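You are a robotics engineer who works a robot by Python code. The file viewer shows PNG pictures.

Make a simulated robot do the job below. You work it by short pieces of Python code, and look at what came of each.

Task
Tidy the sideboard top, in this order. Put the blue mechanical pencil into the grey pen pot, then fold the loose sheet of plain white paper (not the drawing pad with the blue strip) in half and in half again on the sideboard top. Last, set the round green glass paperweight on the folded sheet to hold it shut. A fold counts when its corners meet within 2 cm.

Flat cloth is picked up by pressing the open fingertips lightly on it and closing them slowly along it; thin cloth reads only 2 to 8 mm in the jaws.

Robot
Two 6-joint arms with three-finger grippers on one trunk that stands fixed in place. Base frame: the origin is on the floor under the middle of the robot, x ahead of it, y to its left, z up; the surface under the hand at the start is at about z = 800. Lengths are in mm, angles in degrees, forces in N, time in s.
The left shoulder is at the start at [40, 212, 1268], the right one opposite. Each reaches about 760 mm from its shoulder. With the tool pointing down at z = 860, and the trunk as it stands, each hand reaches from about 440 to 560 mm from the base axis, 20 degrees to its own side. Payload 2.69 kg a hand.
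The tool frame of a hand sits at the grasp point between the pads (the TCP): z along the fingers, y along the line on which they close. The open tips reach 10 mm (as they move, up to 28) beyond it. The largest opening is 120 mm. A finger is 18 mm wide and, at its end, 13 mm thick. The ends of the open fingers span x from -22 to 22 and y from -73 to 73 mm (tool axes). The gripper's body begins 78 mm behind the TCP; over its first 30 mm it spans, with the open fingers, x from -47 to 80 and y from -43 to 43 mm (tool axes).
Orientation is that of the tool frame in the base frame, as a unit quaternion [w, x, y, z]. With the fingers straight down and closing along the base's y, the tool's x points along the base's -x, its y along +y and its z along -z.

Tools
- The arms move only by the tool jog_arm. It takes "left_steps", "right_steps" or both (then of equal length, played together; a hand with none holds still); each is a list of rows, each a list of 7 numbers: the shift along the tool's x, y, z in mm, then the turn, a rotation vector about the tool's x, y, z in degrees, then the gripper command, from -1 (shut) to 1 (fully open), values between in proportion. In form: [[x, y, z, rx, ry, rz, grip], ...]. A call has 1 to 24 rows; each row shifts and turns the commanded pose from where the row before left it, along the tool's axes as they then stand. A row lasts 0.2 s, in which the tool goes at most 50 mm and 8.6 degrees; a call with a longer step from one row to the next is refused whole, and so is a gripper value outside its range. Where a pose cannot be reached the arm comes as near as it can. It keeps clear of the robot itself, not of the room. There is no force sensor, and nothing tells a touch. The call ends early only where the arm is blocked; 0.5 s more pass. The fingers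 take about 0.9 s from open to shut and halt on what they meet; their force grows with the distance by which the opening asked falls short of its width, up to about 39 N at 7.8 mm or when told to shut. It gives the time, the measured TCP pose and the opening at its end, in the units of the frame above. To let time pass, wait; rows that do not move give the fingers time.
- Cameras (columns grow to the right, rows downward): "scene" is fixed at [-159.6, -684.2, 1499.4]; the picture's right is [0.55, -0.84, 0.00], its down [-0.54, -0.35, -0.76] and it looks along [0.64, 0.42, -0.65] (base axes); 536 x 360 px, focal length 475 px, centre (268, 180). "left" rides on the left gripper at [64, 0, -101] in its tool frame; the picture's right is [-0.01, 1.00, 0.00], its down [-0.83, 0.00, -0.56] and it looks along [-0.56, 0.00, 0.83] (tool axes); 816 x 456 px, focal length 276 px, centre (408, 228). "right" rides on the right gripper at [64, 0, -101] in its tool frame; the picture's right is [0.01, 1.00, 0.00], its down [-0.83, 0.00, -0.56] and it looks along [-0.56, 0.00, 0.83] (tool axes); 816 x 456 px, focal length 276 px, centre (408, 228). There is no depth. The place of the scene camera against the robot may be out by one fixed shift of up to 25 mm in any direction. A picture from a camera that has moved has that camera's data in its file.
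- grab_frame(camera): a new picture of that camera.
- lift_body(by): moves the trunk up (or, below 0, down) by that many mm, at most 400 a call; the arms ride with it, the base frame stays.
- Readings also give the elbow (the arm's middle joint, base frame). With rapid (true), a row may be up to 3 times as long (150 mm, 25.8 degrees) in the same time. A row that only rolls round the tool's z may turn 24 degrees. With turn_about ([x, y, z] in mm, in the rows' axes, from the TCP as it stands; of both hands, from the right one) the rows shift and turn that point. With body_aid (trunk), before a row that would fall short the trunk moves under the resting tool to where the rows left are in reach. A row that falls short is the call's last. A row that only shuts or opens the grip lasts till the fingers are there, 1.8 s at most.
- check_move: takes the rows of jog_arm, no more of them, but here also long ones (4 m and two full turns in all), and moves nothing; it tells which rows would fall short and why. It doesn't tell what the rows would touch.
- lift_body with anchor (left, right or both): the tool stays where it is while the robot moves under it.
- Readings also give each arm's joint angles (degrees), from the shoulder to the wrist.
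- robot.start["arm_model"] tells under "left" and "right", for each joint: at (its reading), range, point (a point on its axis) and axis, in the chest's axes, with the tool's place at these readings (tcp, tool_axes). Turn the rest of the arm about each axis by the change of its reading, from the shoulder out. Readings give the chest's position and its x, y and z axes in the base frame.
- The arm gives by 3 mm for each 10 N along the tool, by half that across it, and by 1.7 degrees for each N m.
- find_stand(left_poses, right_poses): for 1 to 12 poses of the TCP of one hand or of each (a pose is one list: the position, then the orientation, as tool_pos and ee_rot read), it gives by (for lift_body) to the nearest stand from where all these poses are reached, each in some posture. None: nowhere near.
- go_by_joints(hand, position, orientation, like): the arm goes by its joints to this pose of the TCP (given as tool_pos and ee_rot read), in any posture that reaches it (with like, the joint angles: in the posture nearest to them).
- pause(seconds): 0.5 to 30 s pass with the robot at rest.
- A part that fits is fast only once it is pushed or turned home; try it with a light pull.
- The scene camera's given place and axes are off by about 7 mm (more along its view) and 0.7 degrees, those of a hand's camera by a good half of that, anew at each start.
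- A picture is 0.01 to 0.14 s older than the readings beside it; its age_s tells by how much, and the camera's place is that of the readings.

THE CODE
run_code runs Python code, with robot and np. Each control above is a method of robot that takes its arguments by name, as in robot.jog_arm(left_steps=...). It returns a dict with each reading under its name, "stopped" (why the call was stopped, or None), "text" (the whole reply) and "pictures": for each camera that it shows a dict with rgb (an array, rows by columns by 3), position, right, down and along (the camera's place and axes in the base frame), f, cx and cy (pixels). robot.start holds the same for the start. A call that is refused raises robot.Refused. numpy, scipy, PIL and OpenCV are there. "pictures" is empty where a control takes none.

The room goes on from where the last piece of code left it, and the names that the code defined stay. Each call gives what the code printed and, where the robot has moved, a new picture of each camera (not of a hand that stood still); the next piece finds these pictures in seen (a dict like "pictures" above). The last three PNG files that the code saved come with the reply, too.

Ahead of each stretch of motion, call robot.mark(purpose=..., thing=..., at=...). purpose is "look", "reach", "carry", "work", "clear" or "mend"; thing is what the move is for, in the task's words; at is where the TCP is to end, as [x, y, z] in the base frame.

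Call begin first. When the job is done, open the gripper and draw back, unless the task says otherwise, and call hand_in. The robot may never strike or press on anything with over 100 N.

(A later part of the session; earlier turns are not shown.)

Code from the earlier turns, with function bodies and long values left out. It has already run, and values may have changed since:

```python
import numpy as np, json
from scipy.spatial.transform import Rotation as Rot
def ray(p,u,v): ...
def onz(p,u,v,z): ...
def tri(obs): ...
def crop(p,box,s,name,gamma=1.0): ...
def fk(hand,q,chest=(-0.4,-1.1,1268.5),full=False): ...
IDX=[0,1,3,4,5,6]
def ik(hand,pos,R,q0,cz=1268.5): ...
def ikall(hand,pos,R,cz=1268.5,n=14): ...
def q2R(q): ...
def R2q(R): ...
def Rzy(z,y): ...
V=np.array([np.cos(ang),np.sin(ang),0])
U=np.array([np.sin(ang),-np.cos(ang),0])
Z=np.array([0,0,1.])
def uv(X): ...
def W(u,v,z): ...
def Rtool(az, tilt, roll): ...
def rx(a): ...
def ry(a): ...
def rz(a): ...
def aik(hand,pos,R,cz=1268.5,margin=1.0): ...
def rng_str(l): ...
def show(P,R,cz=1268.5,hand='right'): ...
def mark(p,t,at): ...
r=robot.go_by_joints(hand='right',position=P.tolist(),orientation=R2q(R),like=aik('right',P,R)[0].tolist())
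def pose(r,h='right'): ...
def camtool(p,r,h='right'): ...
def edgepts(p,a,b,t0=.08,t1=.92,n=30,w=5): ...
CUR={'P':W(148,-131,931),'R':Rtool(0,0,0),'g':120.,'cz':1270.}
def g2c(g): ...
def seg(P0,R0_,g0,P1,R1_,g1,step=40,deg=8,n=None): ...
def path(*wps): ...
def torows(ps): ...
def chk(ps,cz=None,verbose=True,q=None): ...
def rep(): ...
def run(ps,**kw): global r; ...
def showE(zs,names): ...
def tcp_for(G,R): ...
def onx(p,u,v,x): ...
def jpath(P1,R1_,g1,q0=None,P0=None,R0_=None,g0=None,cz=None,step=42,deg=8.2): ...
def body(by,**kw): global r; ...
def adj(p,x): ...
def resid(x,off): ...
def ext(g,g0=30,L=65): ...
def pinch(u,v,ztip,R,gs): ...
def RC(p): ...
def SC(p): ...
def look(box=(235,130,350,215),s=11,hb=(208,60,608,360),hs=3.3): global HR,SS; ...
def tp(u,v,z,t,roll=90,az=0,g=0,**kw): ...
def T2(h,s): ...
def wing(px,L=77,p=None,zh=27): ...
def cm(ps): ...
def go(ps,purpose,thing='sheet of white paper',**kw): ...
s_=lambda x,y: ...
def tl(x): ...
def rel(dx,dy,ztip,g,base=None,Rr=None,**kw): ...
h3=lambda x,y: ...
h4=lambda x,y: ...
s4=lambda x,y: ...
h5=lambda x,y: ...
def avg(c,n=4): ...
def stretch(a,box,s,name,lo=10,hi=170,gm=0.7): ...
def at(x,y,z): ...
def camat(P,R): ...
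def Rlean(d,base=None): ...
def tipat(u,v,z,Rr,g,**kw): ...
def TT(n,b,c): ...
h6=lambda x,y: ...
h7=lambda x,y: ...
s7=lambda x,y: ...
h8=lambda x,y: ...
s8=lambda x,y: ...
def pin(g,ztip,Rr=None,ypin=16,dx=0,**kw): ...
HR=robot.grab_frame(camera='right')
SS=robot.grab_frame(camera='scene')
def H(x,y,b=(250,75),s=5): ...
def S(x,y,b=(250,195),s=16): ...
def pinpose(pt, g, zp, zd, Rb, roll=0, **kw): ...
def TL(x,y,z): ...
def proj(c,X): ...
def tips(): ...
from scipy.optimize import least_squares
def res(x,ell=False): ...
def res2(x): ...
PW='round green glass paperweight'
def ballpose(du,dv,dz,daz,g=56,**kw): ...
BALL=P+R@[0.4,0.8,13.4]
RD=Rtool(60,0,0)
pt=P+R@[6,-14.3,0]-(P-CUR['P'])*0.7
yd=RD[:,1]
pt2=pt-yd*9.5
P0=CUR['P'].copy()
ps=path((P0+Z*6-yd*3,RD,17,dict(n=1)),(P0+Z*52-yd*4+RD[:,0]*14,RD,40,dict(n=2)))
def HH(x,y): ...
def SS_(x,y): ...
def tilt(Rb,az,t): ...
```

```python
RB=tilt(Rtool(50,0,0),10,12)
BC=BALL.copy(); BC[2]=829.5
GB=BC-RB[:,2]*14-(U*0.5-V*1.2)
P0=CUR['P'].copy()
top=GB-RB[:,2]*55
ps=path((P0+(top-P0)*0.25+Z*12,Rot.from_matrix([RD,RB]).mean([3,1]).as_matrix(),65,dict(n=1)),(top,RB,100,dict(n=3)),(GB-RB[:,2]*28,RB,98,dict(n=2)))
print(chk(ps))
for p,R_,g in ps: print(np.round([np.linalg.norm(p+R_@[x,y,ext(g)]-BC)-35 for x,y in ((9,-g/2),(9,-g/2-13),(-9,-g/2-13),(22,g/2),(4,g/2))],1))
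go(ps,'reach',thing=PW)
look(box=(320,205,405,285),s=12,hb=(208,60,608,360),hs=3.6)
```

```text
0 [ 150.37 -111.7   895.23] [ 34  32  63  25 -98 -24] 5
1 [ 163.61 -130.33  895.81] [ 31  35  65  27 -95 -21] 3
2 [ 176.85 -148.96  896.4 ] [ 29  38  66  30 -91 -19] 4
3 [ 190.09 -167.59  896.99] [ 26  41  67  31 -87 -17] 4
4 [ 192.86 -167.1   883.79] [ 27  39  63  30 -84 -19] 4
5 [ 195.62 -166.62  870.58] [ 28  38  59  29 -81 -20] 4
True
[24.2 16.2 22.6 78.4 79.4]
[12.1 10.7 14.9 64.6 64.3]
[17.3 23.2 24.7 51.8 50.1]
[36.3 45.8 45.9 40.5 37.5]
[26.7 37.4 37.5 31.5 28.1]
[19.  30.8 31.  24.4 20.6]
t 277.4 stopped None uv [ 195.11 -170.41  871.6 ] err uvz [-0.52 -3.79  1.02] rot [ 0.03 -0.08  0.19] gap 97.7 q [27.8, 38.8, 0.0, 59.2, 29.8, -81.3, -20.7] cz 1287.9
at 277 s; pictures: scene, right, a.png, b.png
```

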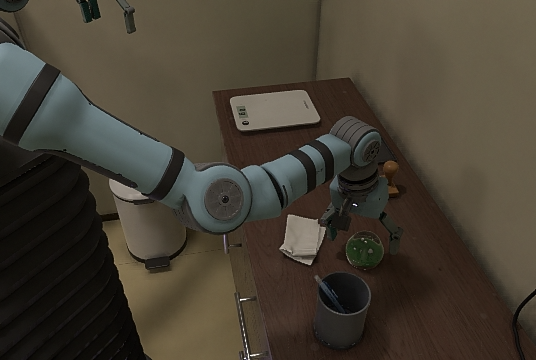

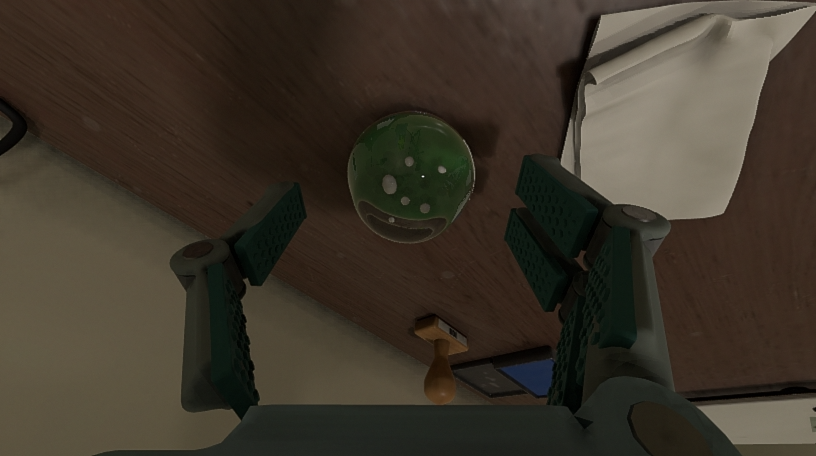

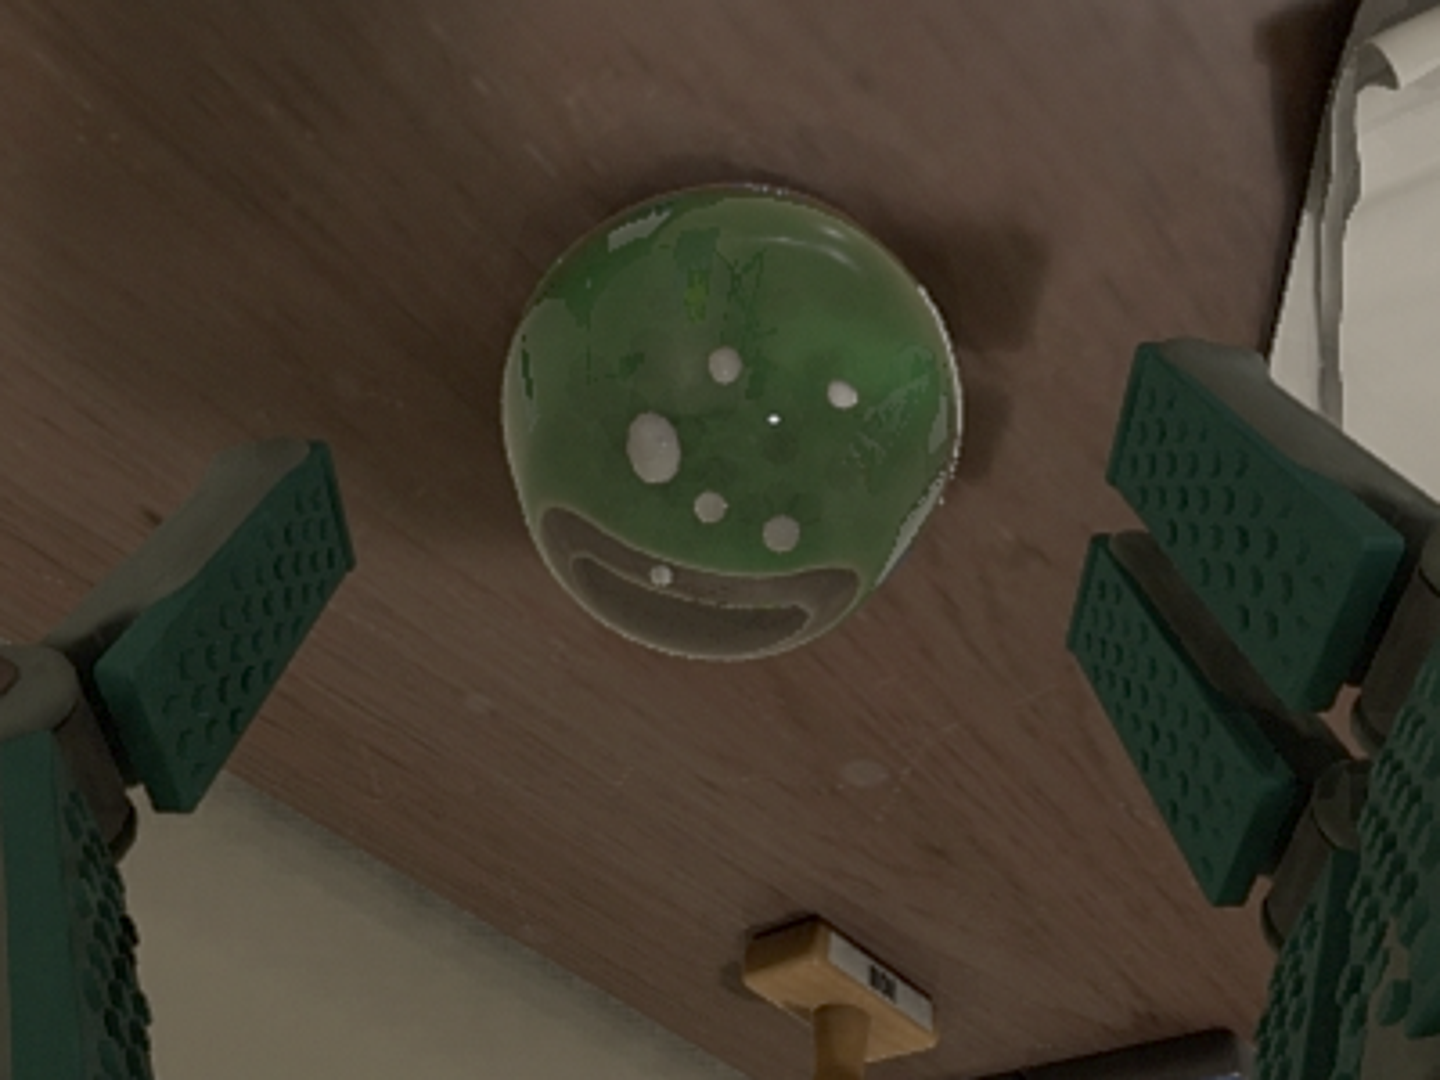

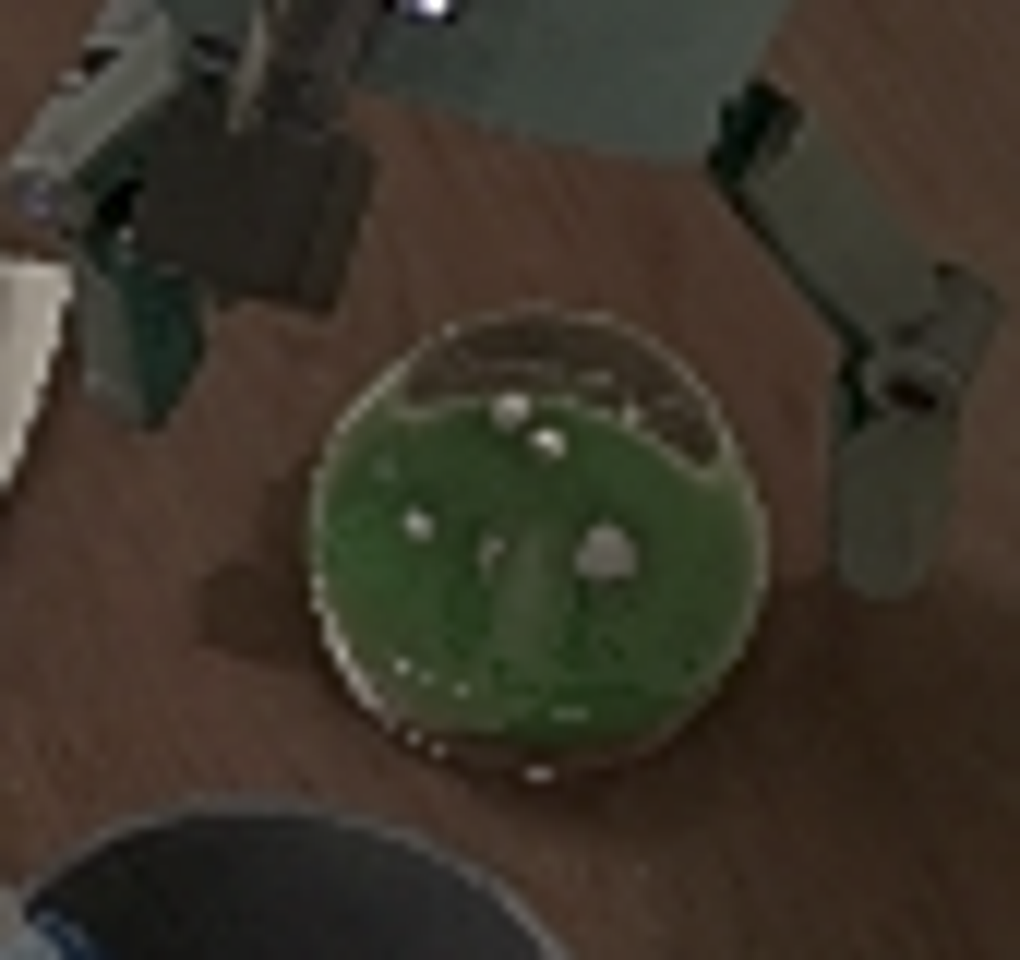

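```python
P,R=pose(r)
Hq3=[(745,184),(860,225),(935,305),(963,410),(940,505),(860,605),(730,660),(610,620),(535,540),(502,420),(535,290),(620,215)]
rs=[ray(RC(HR),208+x/3.6-.5,60+y/3.6-.5) for x,y in Hq3]
f=least_squares(lambda x:res([*x,829,34.8]),BC[:2]); print(uv(np.r_[f.x,829]),np.round(f.fun,1),R.T@(np.r_[f.x,829]-P))
Rp_=Rot.from_rotvec(np.radians(-0.04*U-0.25*V+0.17*Z)).as_matrix()@RD
Hc=RC(camat(W(137.56,-95.18,879.5),Rp_))
for n,a,b_ in (('Tc',(586.5,72),(470,128)),('Fo',(724.5,212.5),(1175,948)),('kink',(769,63),(1163,255))):
    X,e=tri([(RC(HR),*a),(Hc,*HH(*b_))]);print(n,uv(X),e)
X,e=tri([(RC(HR),601,14.5),(SC(SS),*SS_(712,985))]);print('Bc',uv(X),e)
BC=np.r_[(f.x+BALL[:2])/2,829.5]
GB=BC-RB[:,2]*14-(P-CUR['P'])*[0.8,0.8,0]
ps=path((GB,RB,84,dict(n=2)))
go(ps,'reach',thing=PW)
run([(GB,RB,70),(GB,RB,56)])
look(box=(320,205,405,285),s=12,hb=(208,60,608,360),hs=3)
```

```text
[ 202.7  -168.77  829.  ] [-0.1 -0.2  0.2  0.1 -0.8 -1.2  0.7 -0.2 -0.6 -0.6  0.1 -0.4] [ 0.85  1.06 43.28]
Tc [ 112.56 -160.27  818.26] [0.4, 0.4]
Fo [ 80.95 -45.64 820.28] [1.3, 1.3]
kink [  56.95 -116.8   812.06] [1.3, 1.3]
Bc [ 100.13 -175.06  814.9 ] [1.2, 1.2]
t 278.3 stopped None uv [ 200.82 -167.21  845.1 ] err uvz [-0.44 -2.21  1.91] rot [0.11 0.   0.2 ] gap 83.7 q [31.0, 36.2, 0.0, 49.1, 27.3, -74.8, -24.5] cz 1287.9
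t 279.2 stopped None uv [ 200.82 -167.21  844.7 ] err uvz [-0.44 -2.21  1.51] rot [0.02 0.08 0.19] gap 69.2 q [31.3, 36.1, 0.0, 48.6, 27.2, -74.6, -24.7] cz 1287.9
at 279 s; pictures: scene, right, a.png, b.png
```

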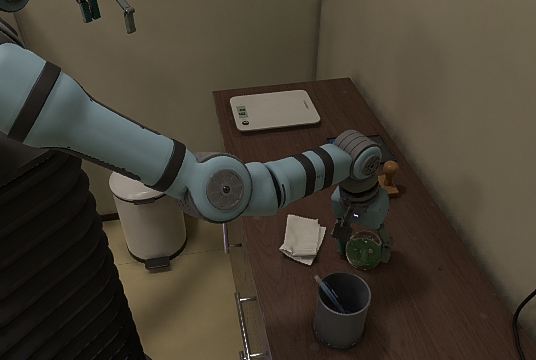

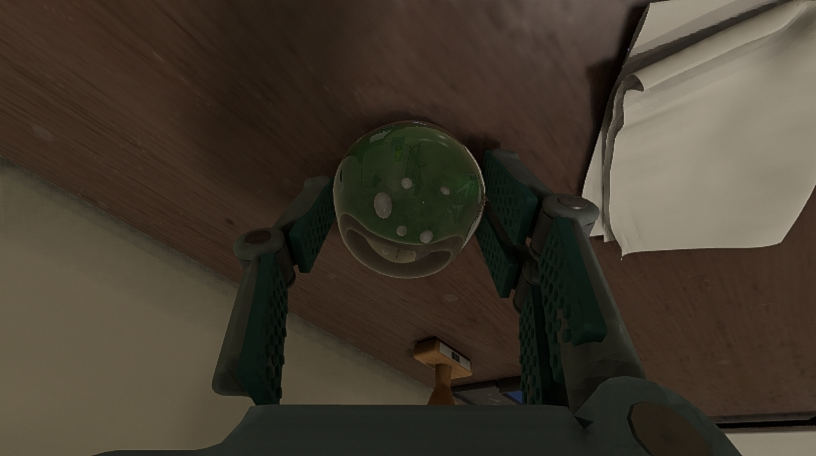

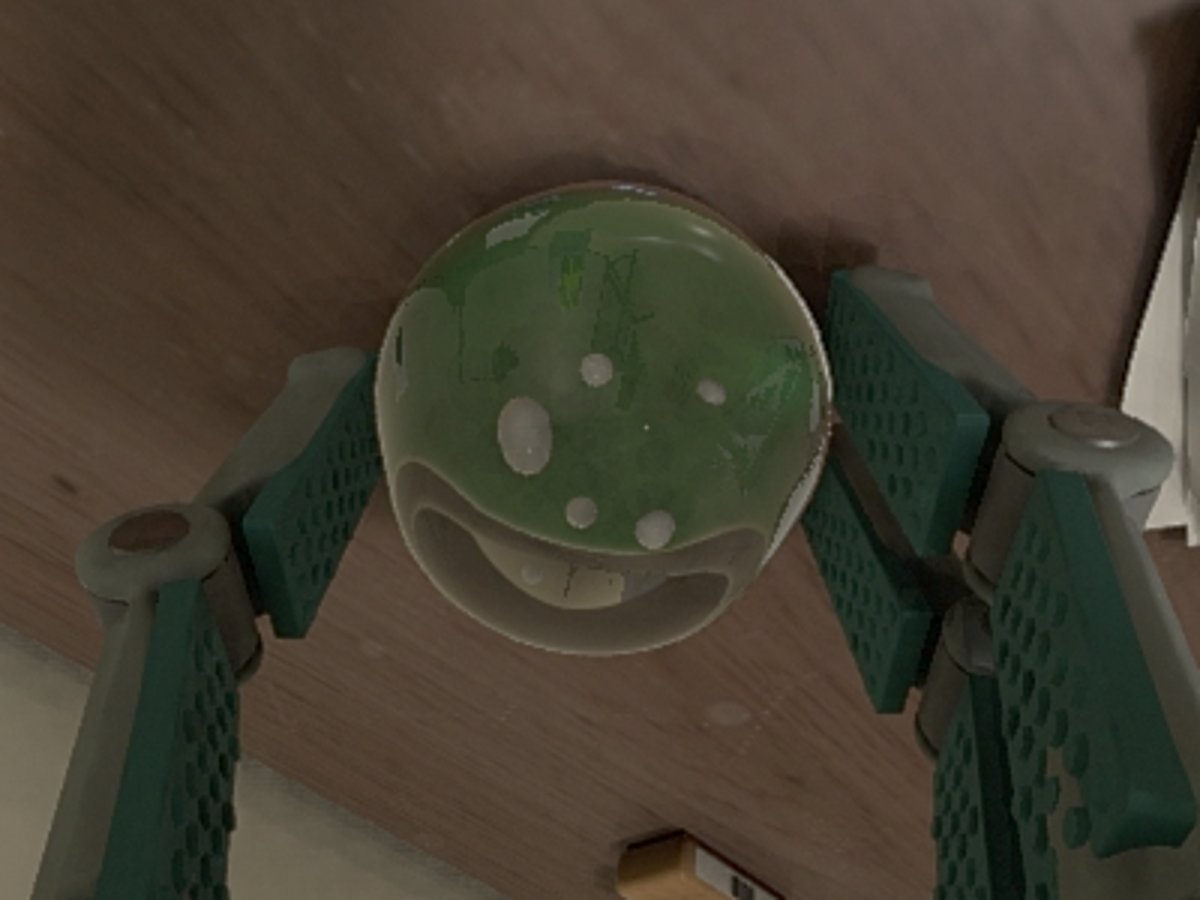

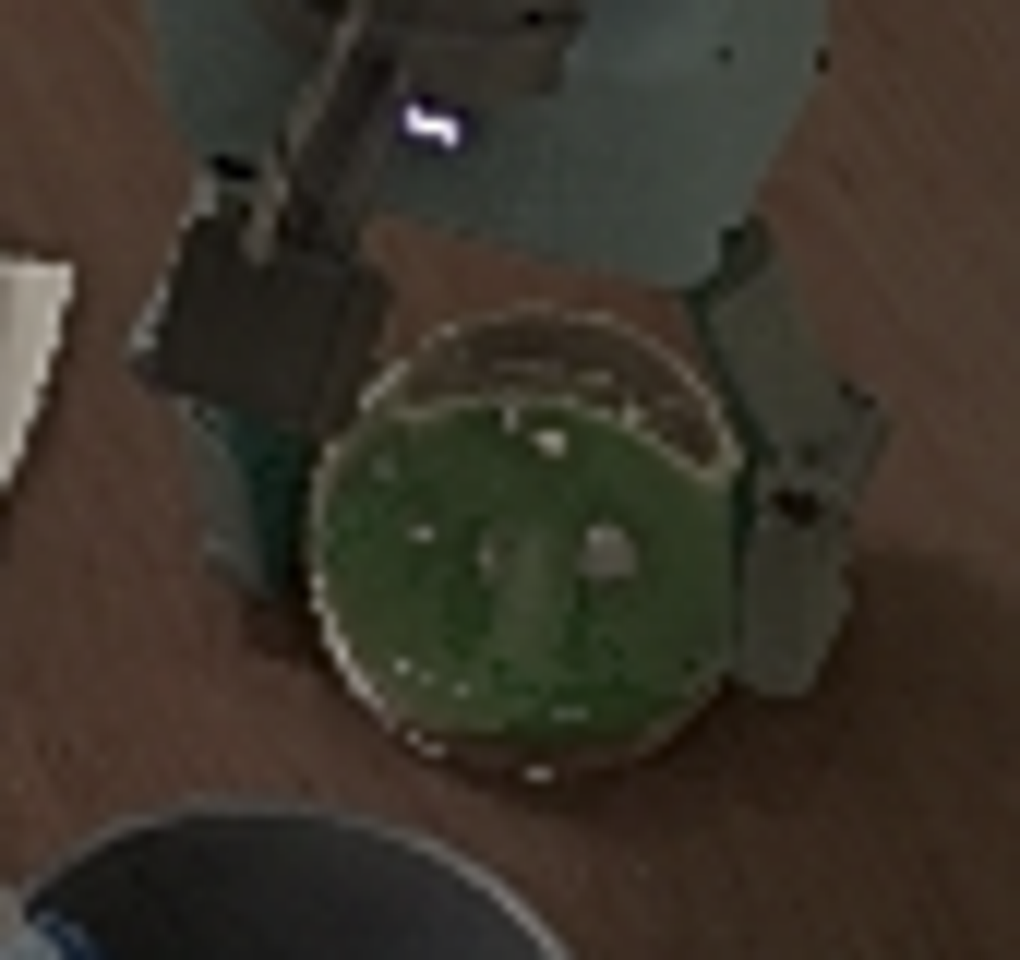

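```python
P,R=pose(r); offB=P-BC   # measured TCP relative to ball centre
zP=P[2]
ps=path((GB+Z*14-U*4,RB,56,dict(n=2)))
go(ps,'carry',thing=PW)
look(box=(320,205,405,285),s=12,hb=(208,60,608,360),hs=3)
```

```text
t 280.1 stopped None uv [ 197.76 -168.36  856.5 ] err uvz [ 0.5  -3.36 -0.69] rot [0.02 0.08 0.19] gap 69.2 q [29.1, 37.4, 0.0, 54.7, 28.5, -78.4, -22.3] cz 1287.9
at 280 s; pictures: scene, right, a.png, b.png
```

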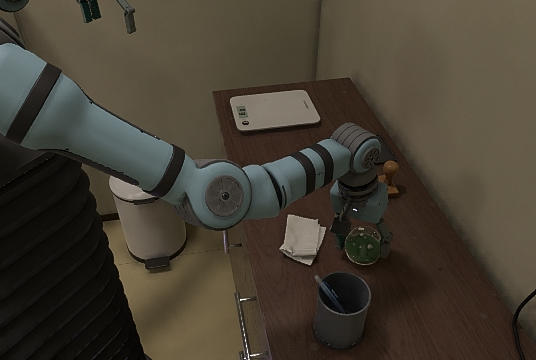

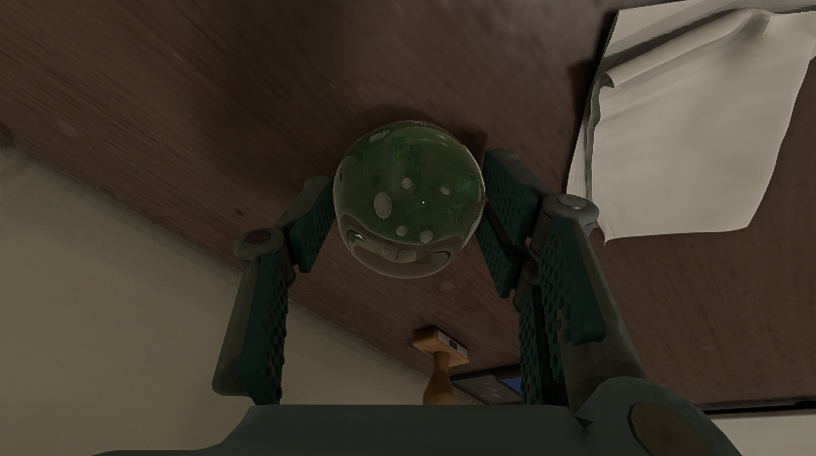

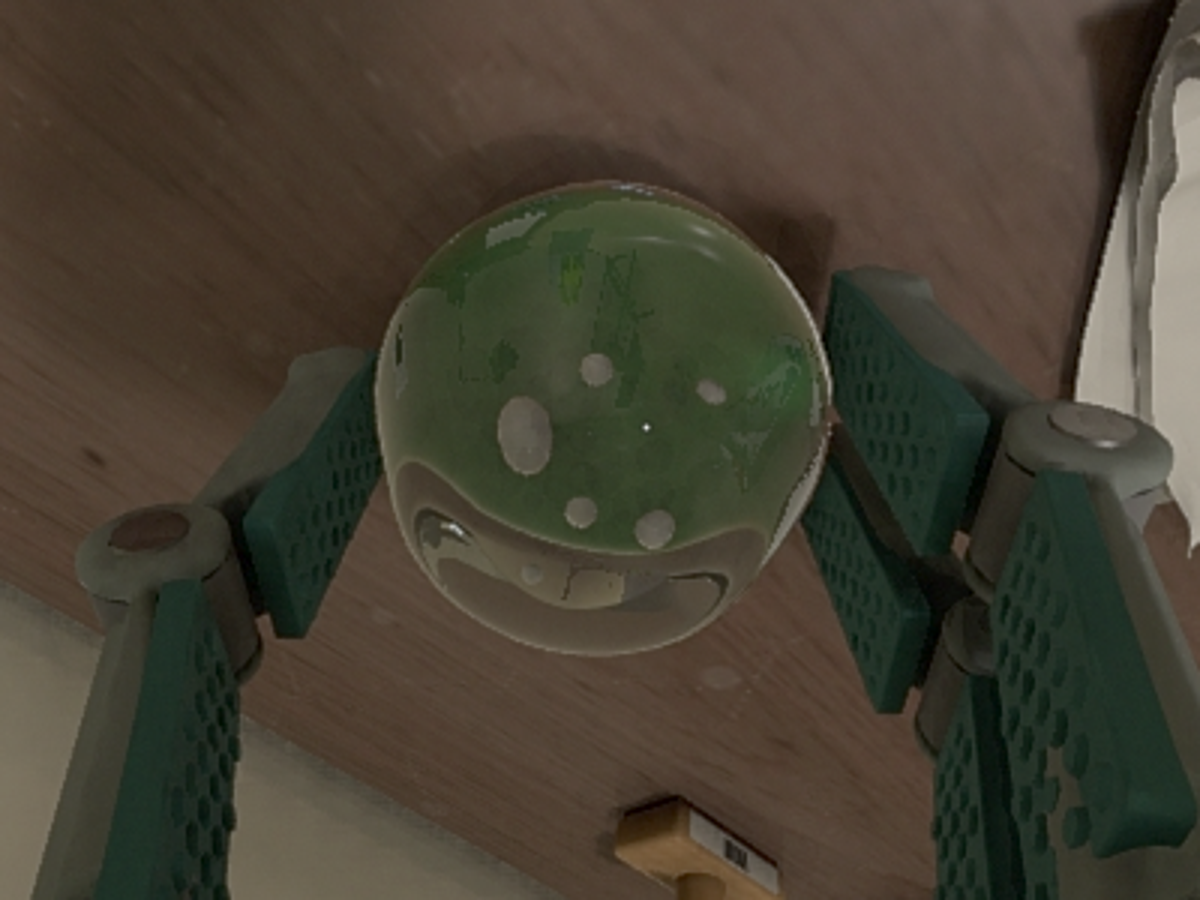

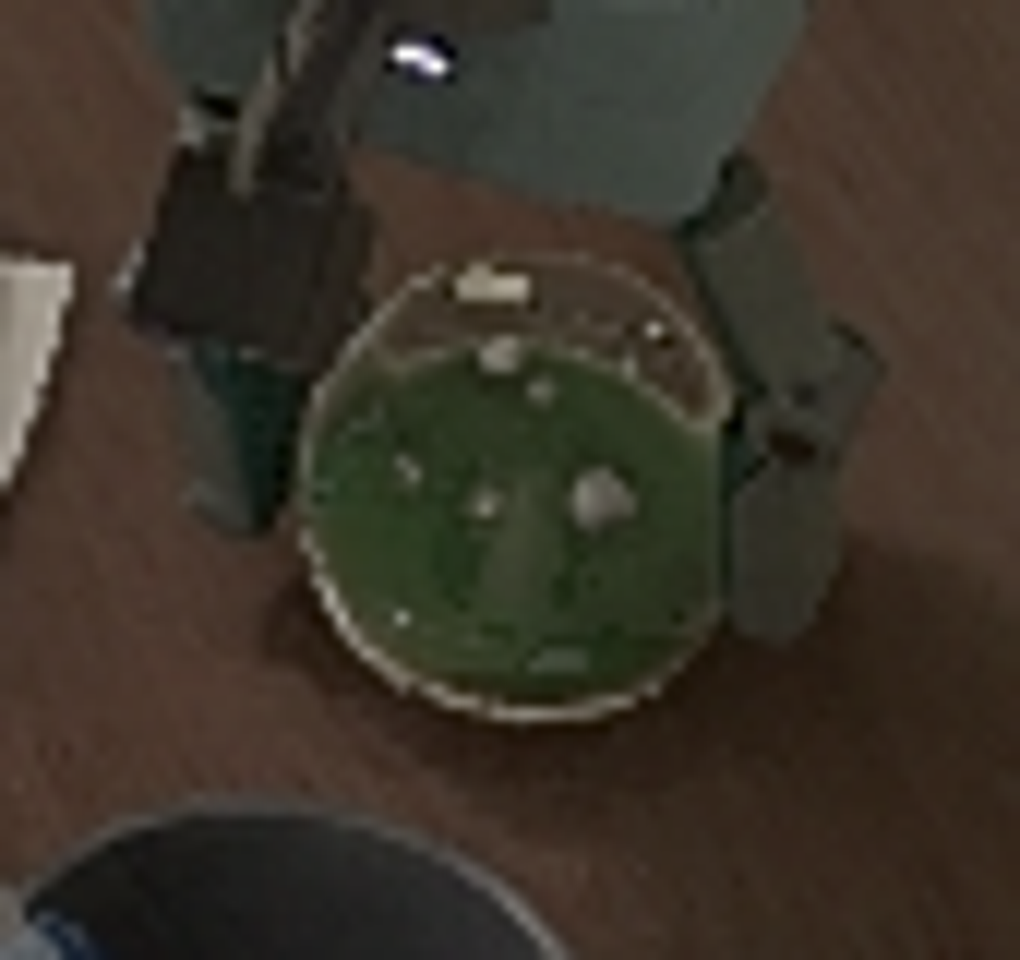

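```python
TB=W(99.5,-125,829.5)+offB+V*1.6
ps=path((GB+Z*36-U*22+V*9,RB,56,dict(n=1)),(TB+Z*36+U*12-V*3,RB,56,dict(n=3)),(TB+Z*18+U*1,RB,56,dict(n=1)),(TB+Z*6,RB,56,dict(n=2)),(TB+Z*0.3,RB,56,dict(n=2)))
print(chk(ps))
go(ps,'carry',thing=PW); P,R=pose(r); print(uv(P-offB),P[2]-zP)
look(box=(260,195,345,275),s=14,hb=(258,40,558,320),hs=4.3)
```

```text
0 [ 179.26 -156.    879.19] [ 25  38  67  29 -86 -16] 13
1 [ 155.71 -146.03  879.7 ] [ 21  37  76  29 -89 -11] 8
2 [ 132.16 -136.05  880.2 ] [ 18  36  83  28 -92  -7] 7
3 [ 108.6  -126.08  880.7 ] [ 15  34  89  26 -95  -4] 6
4 [  97.6  -123.08  862.7 ] [ 13  32  89  24 -93  -3] 2
5 [  97.1  -123.08  856.7 ] [ 13  31  88  24 -92  -4] 1
6 [  96.6  -123.08  850.7 ] [ 13  31  87  23 -90  -4] 1
7 [  96.6  -123.08  847.85] [ 13  30  87  23 -90  -4] 1
8 [  96.6  -123.08  845.  ] [ 13  30  86  23 -89  -5] 1
True
t 282.2 stopped None uv [  97.69 -126.16  846.  ] err uvz [ 1.09 -3.09  1.  ] rot [0.11 0.   0.2 ] gap 69.2 q [12.3, 30.8, 0.0, 86.3, 23.5, -89.4, -4.6] cz 1287.9
[ 100.59 -126.49  830.8 ] 1.2999999999999545
at 282 s; pictures: scene, right, a.png, b.png
```

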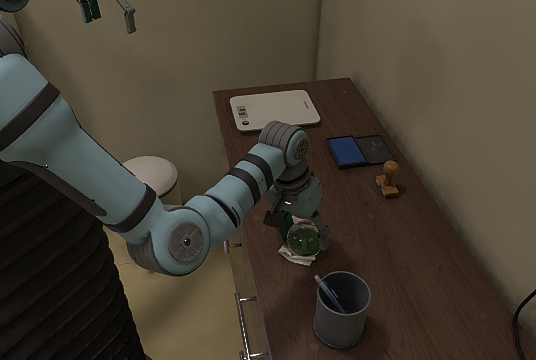

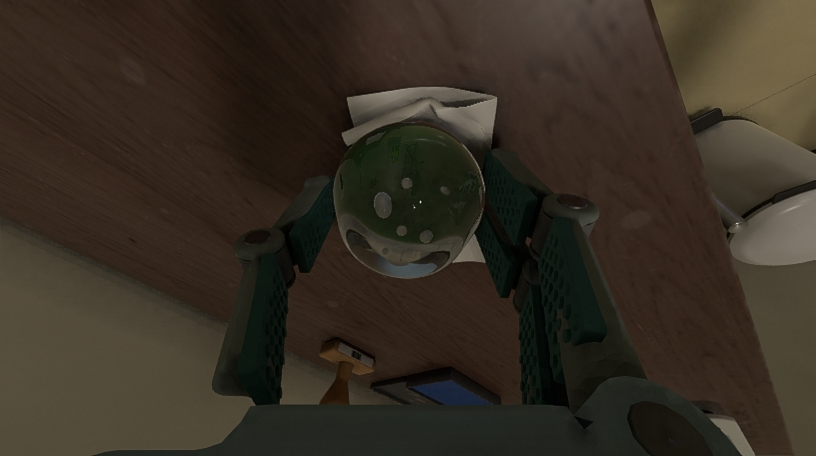

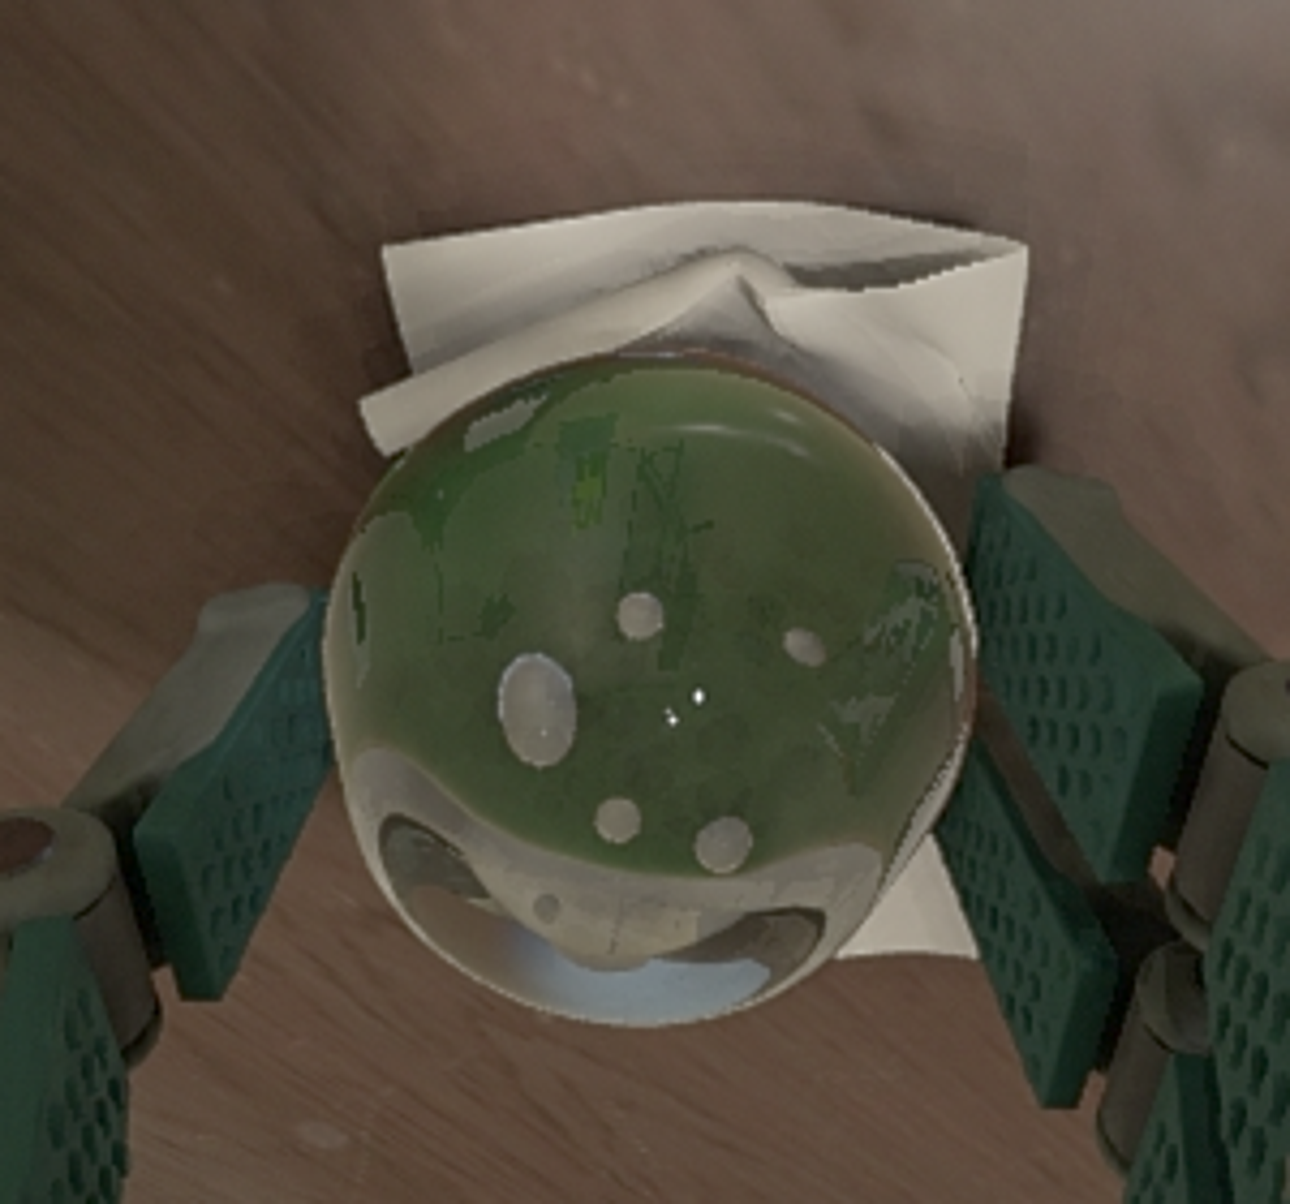

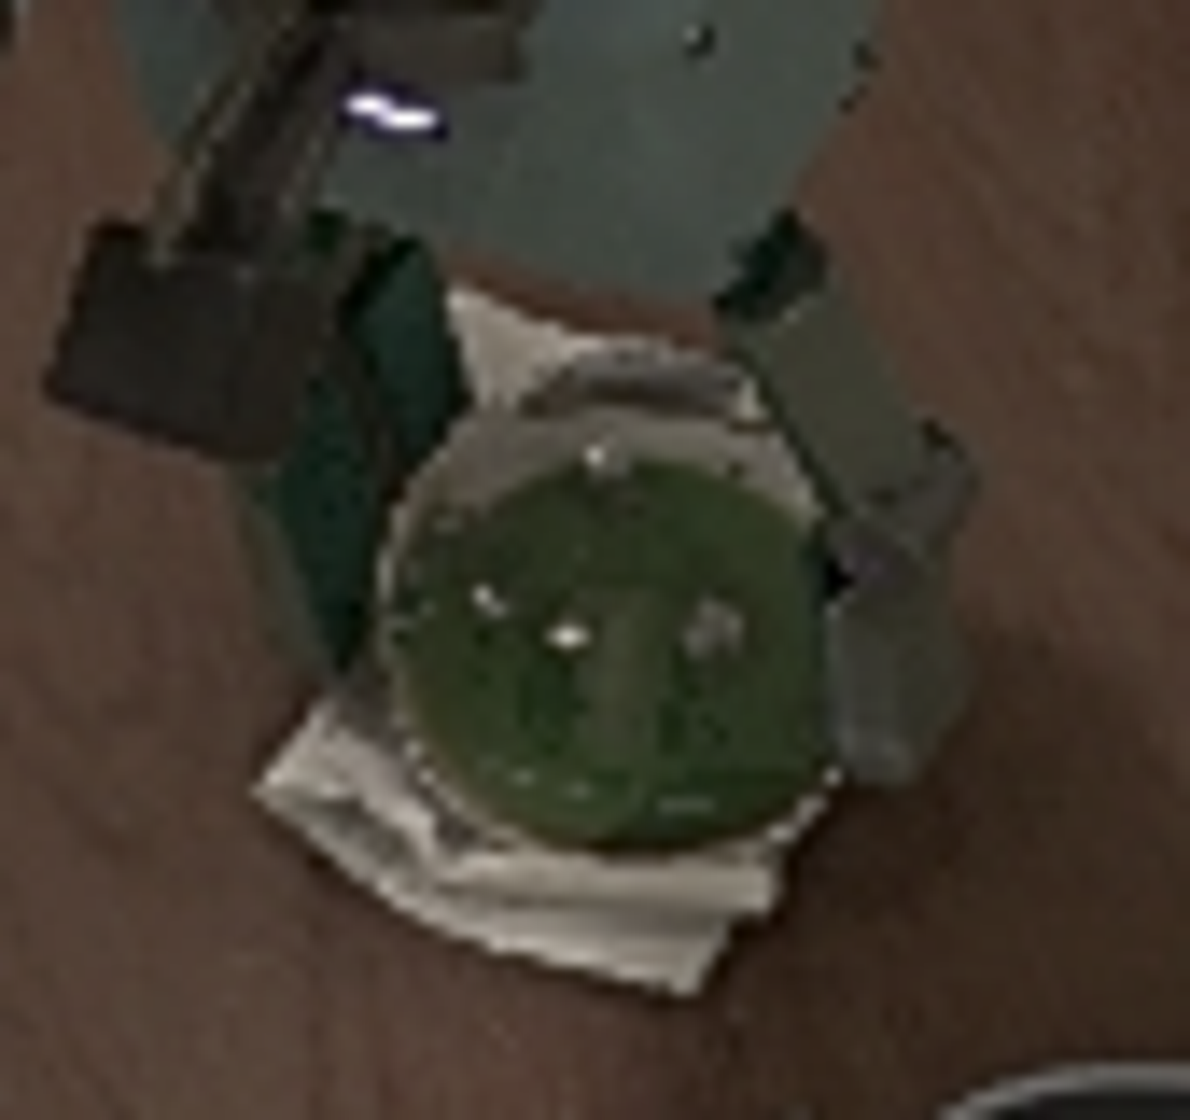

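```python
def HH(x,y): return H(x,y,(258,40),4.3)
TT('Bc',HH(383,247),SS_(695,995))
TT('Tc',HH(360,402),SS_(770,910))
TT('Tc2',HH(387,455),SS_(778,865))
TT('Fc',HH(1028,246),SS_(252,792))
TT('step',HH(738,255),SS_(440,878))
for z in (802,806,810,815,820): print(z,*[(n,np.round(uv(onz(RC(HR),*HH(*p),z))[:2],1)) for n,p in dict(Bc=(383,247),Tc=(360,402),Tc2=(387,455),step=(738,255),Bm=(740,202)).items()])
a=avg('right',6); stretch(a,(330,75,510,165),8,'a.png',lo=20,hi=170,gm=0.9)
```

```text
Bc [  96.07 -175.37  814.33] [1.0, 1.0] [ 43.74 -26.22  28.75]
Tc [ 107.98 -166.63  818.71] [1.1, 1.1] [ 28.93 -30.16  27.23]
Tc2 [ 110.03 -160.76  819.94] [1.6, 1.6] [ 22.96 -28.1   26.68]
Fc [  44.57 -140.67  825.02] [0.8, 0.8] [47.6  33.53  9.09]
step [  66.67 -154.21  819.25] [0.2, 0.2] [45.1   8.92 18.74]
802 ('Bc', array([ 100.9, -175.4])) ('Tc', array([ 116.9, -165.5])) ('Tc2', array([ 119.4, -158.9])) ('step', array([  70.9, -150.7])) ('Bm', array([  67.5, -154.6]))
806 ('Bc', array([  99. , -175.5])) ('Tc', array([ 114.5, -165.9])) ('Tc2', array([ 116.9, -159.5])) ('step', array([  69.9, -151.5])) ('Bm', array([  66.6, -155.4]))
810 ('Bc', array([  97.1, -175.6])) ('Tc', array([ 112.1, -166.3])) ('Tc2', array([ 114.5, -160.1])) ('step', array([  68.8, -152.3])) ('Bm', array([  65.7, -156.1]))
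815 ('Bc', array([  94.7, -175.7])) ('Tc', array([ 109.1, -166.7])) ('Tc2', array([ 111.4, -160.8])) ('step', array([  67.6, -153.4])) ('Bm', array([  64.6, -156.9]))
820 ('Bc', array([  92.3, -175.8])) ('Tc', array([ 106.1, -167.2])) ('Tc2', array([ 108.3, -161.5])) ('step', array([  66.3, -154.4])) ('Bm', array([  63.4, -157.8]))
at 282 s; pictures: a.png
```

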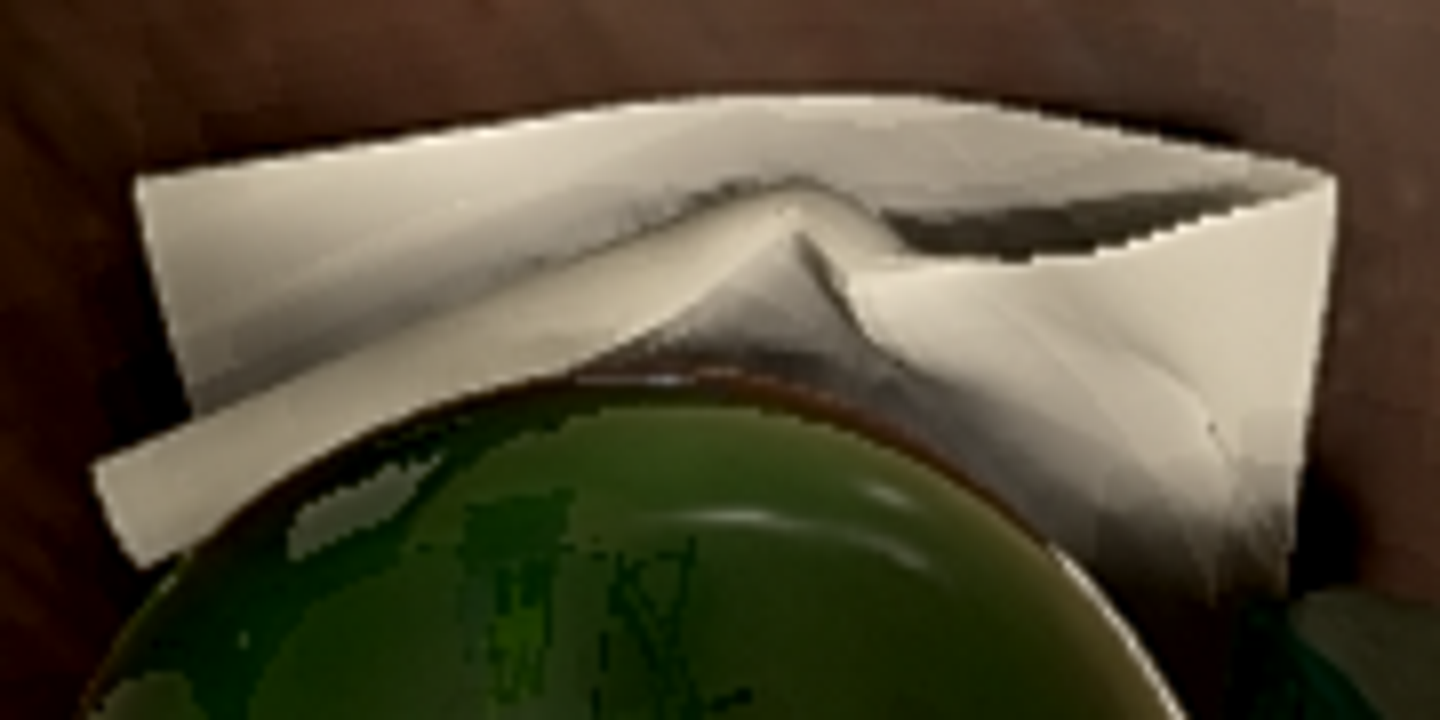

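```python
BC=P-offB; BC[2]=830.5
e_=U*0.524+V*0.852; n_=U*-0.852+V*0.524; Bo=W(152.5,-87.5,806)
RE=Rtool(27,0,0)
def clear(p,R_,g,C=None):
    C=BC if C is None else C; m=1e9
    for xs,sy in (((-9,9),-1),((-22,-4,4,22),1)):
        for x in xs:
            for y in (g/2,g/2+13):
                for z in np.arange(ext(g),-30,-5): m=min(m,np.linalg.norm(p+R_@[x,sy*y,z]-C)-35)
    return m
pt=Bo+2*n_-6*e_
pre=pinpose(pt,20,846,846,RE)
P0=CUR['P'].copy()
mark('clear',PW,P0); run([(P0,RB,92)])
mid=P0+Z*22+e_*30-n_*2
Rm=Rot.from_matrix([RB,RE]).mean([2,1]).as_matrix()
ps=path((P0+Z*14+e_*6,RB,96,dict(n=1)),(mid,Rm,92,dict(n=2)),(pre[0]*0.8+mid*0.2+Z*3,Rot.from_matrix([RB,RE]).mean([1,5]).as_matrix(),70,dict(n=2)),(pre[0],RE,20,dict(n=3)))
print([round(clear(*p),1) for p in ps]); print(chk(ps))
```

```text
t 283.0 stopped None uv [  97.83 -126.01  845.9 ] err uvz [ 1.22 -2.94  0.9 ] rot [0.11 0.   0.2 ] gap 92.1 q [12.4, 30.8, 0.0, 86.1, 23.5, -89.3, -4.7] cz 1287.9
[np.float64(11.5), np.float64(10.6), np.float64(11.3), np.float64(13.1), np.float64(17.3), np.float64(14.9), np.float64(14.9), np.float64(14.1)]
0 [  99.75 -117.96  859.  ] [ 14  30  87  23 -92  -4] 3
1 [ 106.89 -108.26  863.  ] [ 19  29  82  22 -94  -3] 5
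2 [114.03 -98.56 867.  ] [ 23  28  77  21 -95  -1] 5
3 [125.66 -92.2  871.22] [ 29  27  69  21 -96   1] 8
4 [137.3  -85.84 875.45] [ 36  27  59  20 -96   4] 10
5 [139.23 -84.78 874.9 ] [ 37  26  56  20 -95   4] 2
6 [141.17 -83.71 874.35] [ 39  26  54  20 -94   4] 3
7 [143.11 -82.65 873.81] [ 40  26  51  20 -94   5] 3
True
at 283 s; pictures: scene, right
```

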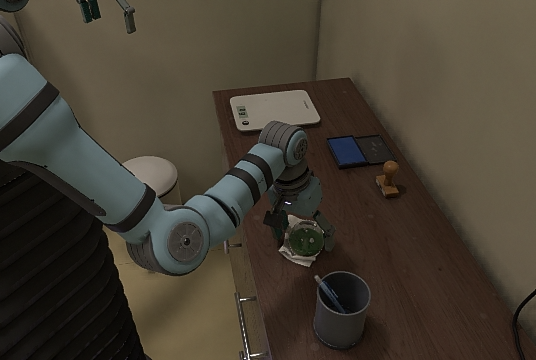

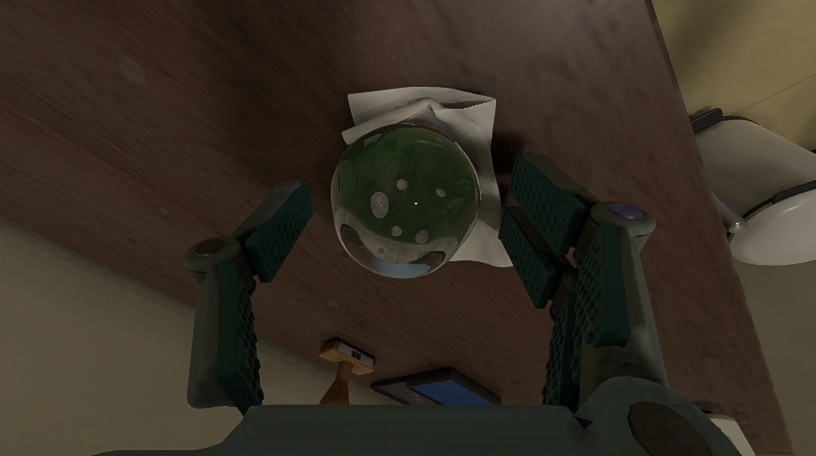

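```python
ps=[(p+Z*(5 if 0<i<5 else 0),R_,g) for i,(p,R_,g) in enumerate(ps)]
go(ps,'mend'); tips()
look(box=(260,195,345,275),s=14,hb=(308,20,568,260),hs=5)
```

```text
t 285.0 stopped None uv [144.19 -83.79 874.5 ] err uvz [ 1.08 -1.14  0.69] rot [-0.07  0.09  0.38] gap 20.1 q [39.9, 26.6, 0.0, 51.2, 20.2, -94.1, 4.4] cz 1287.9
pin [151.75 -98.52 846.69] pair [148.08 -63.15 846.66] [124.99 -75.11 846.71]
at 285 s; pictures: scene, right, a.png, b.png
```

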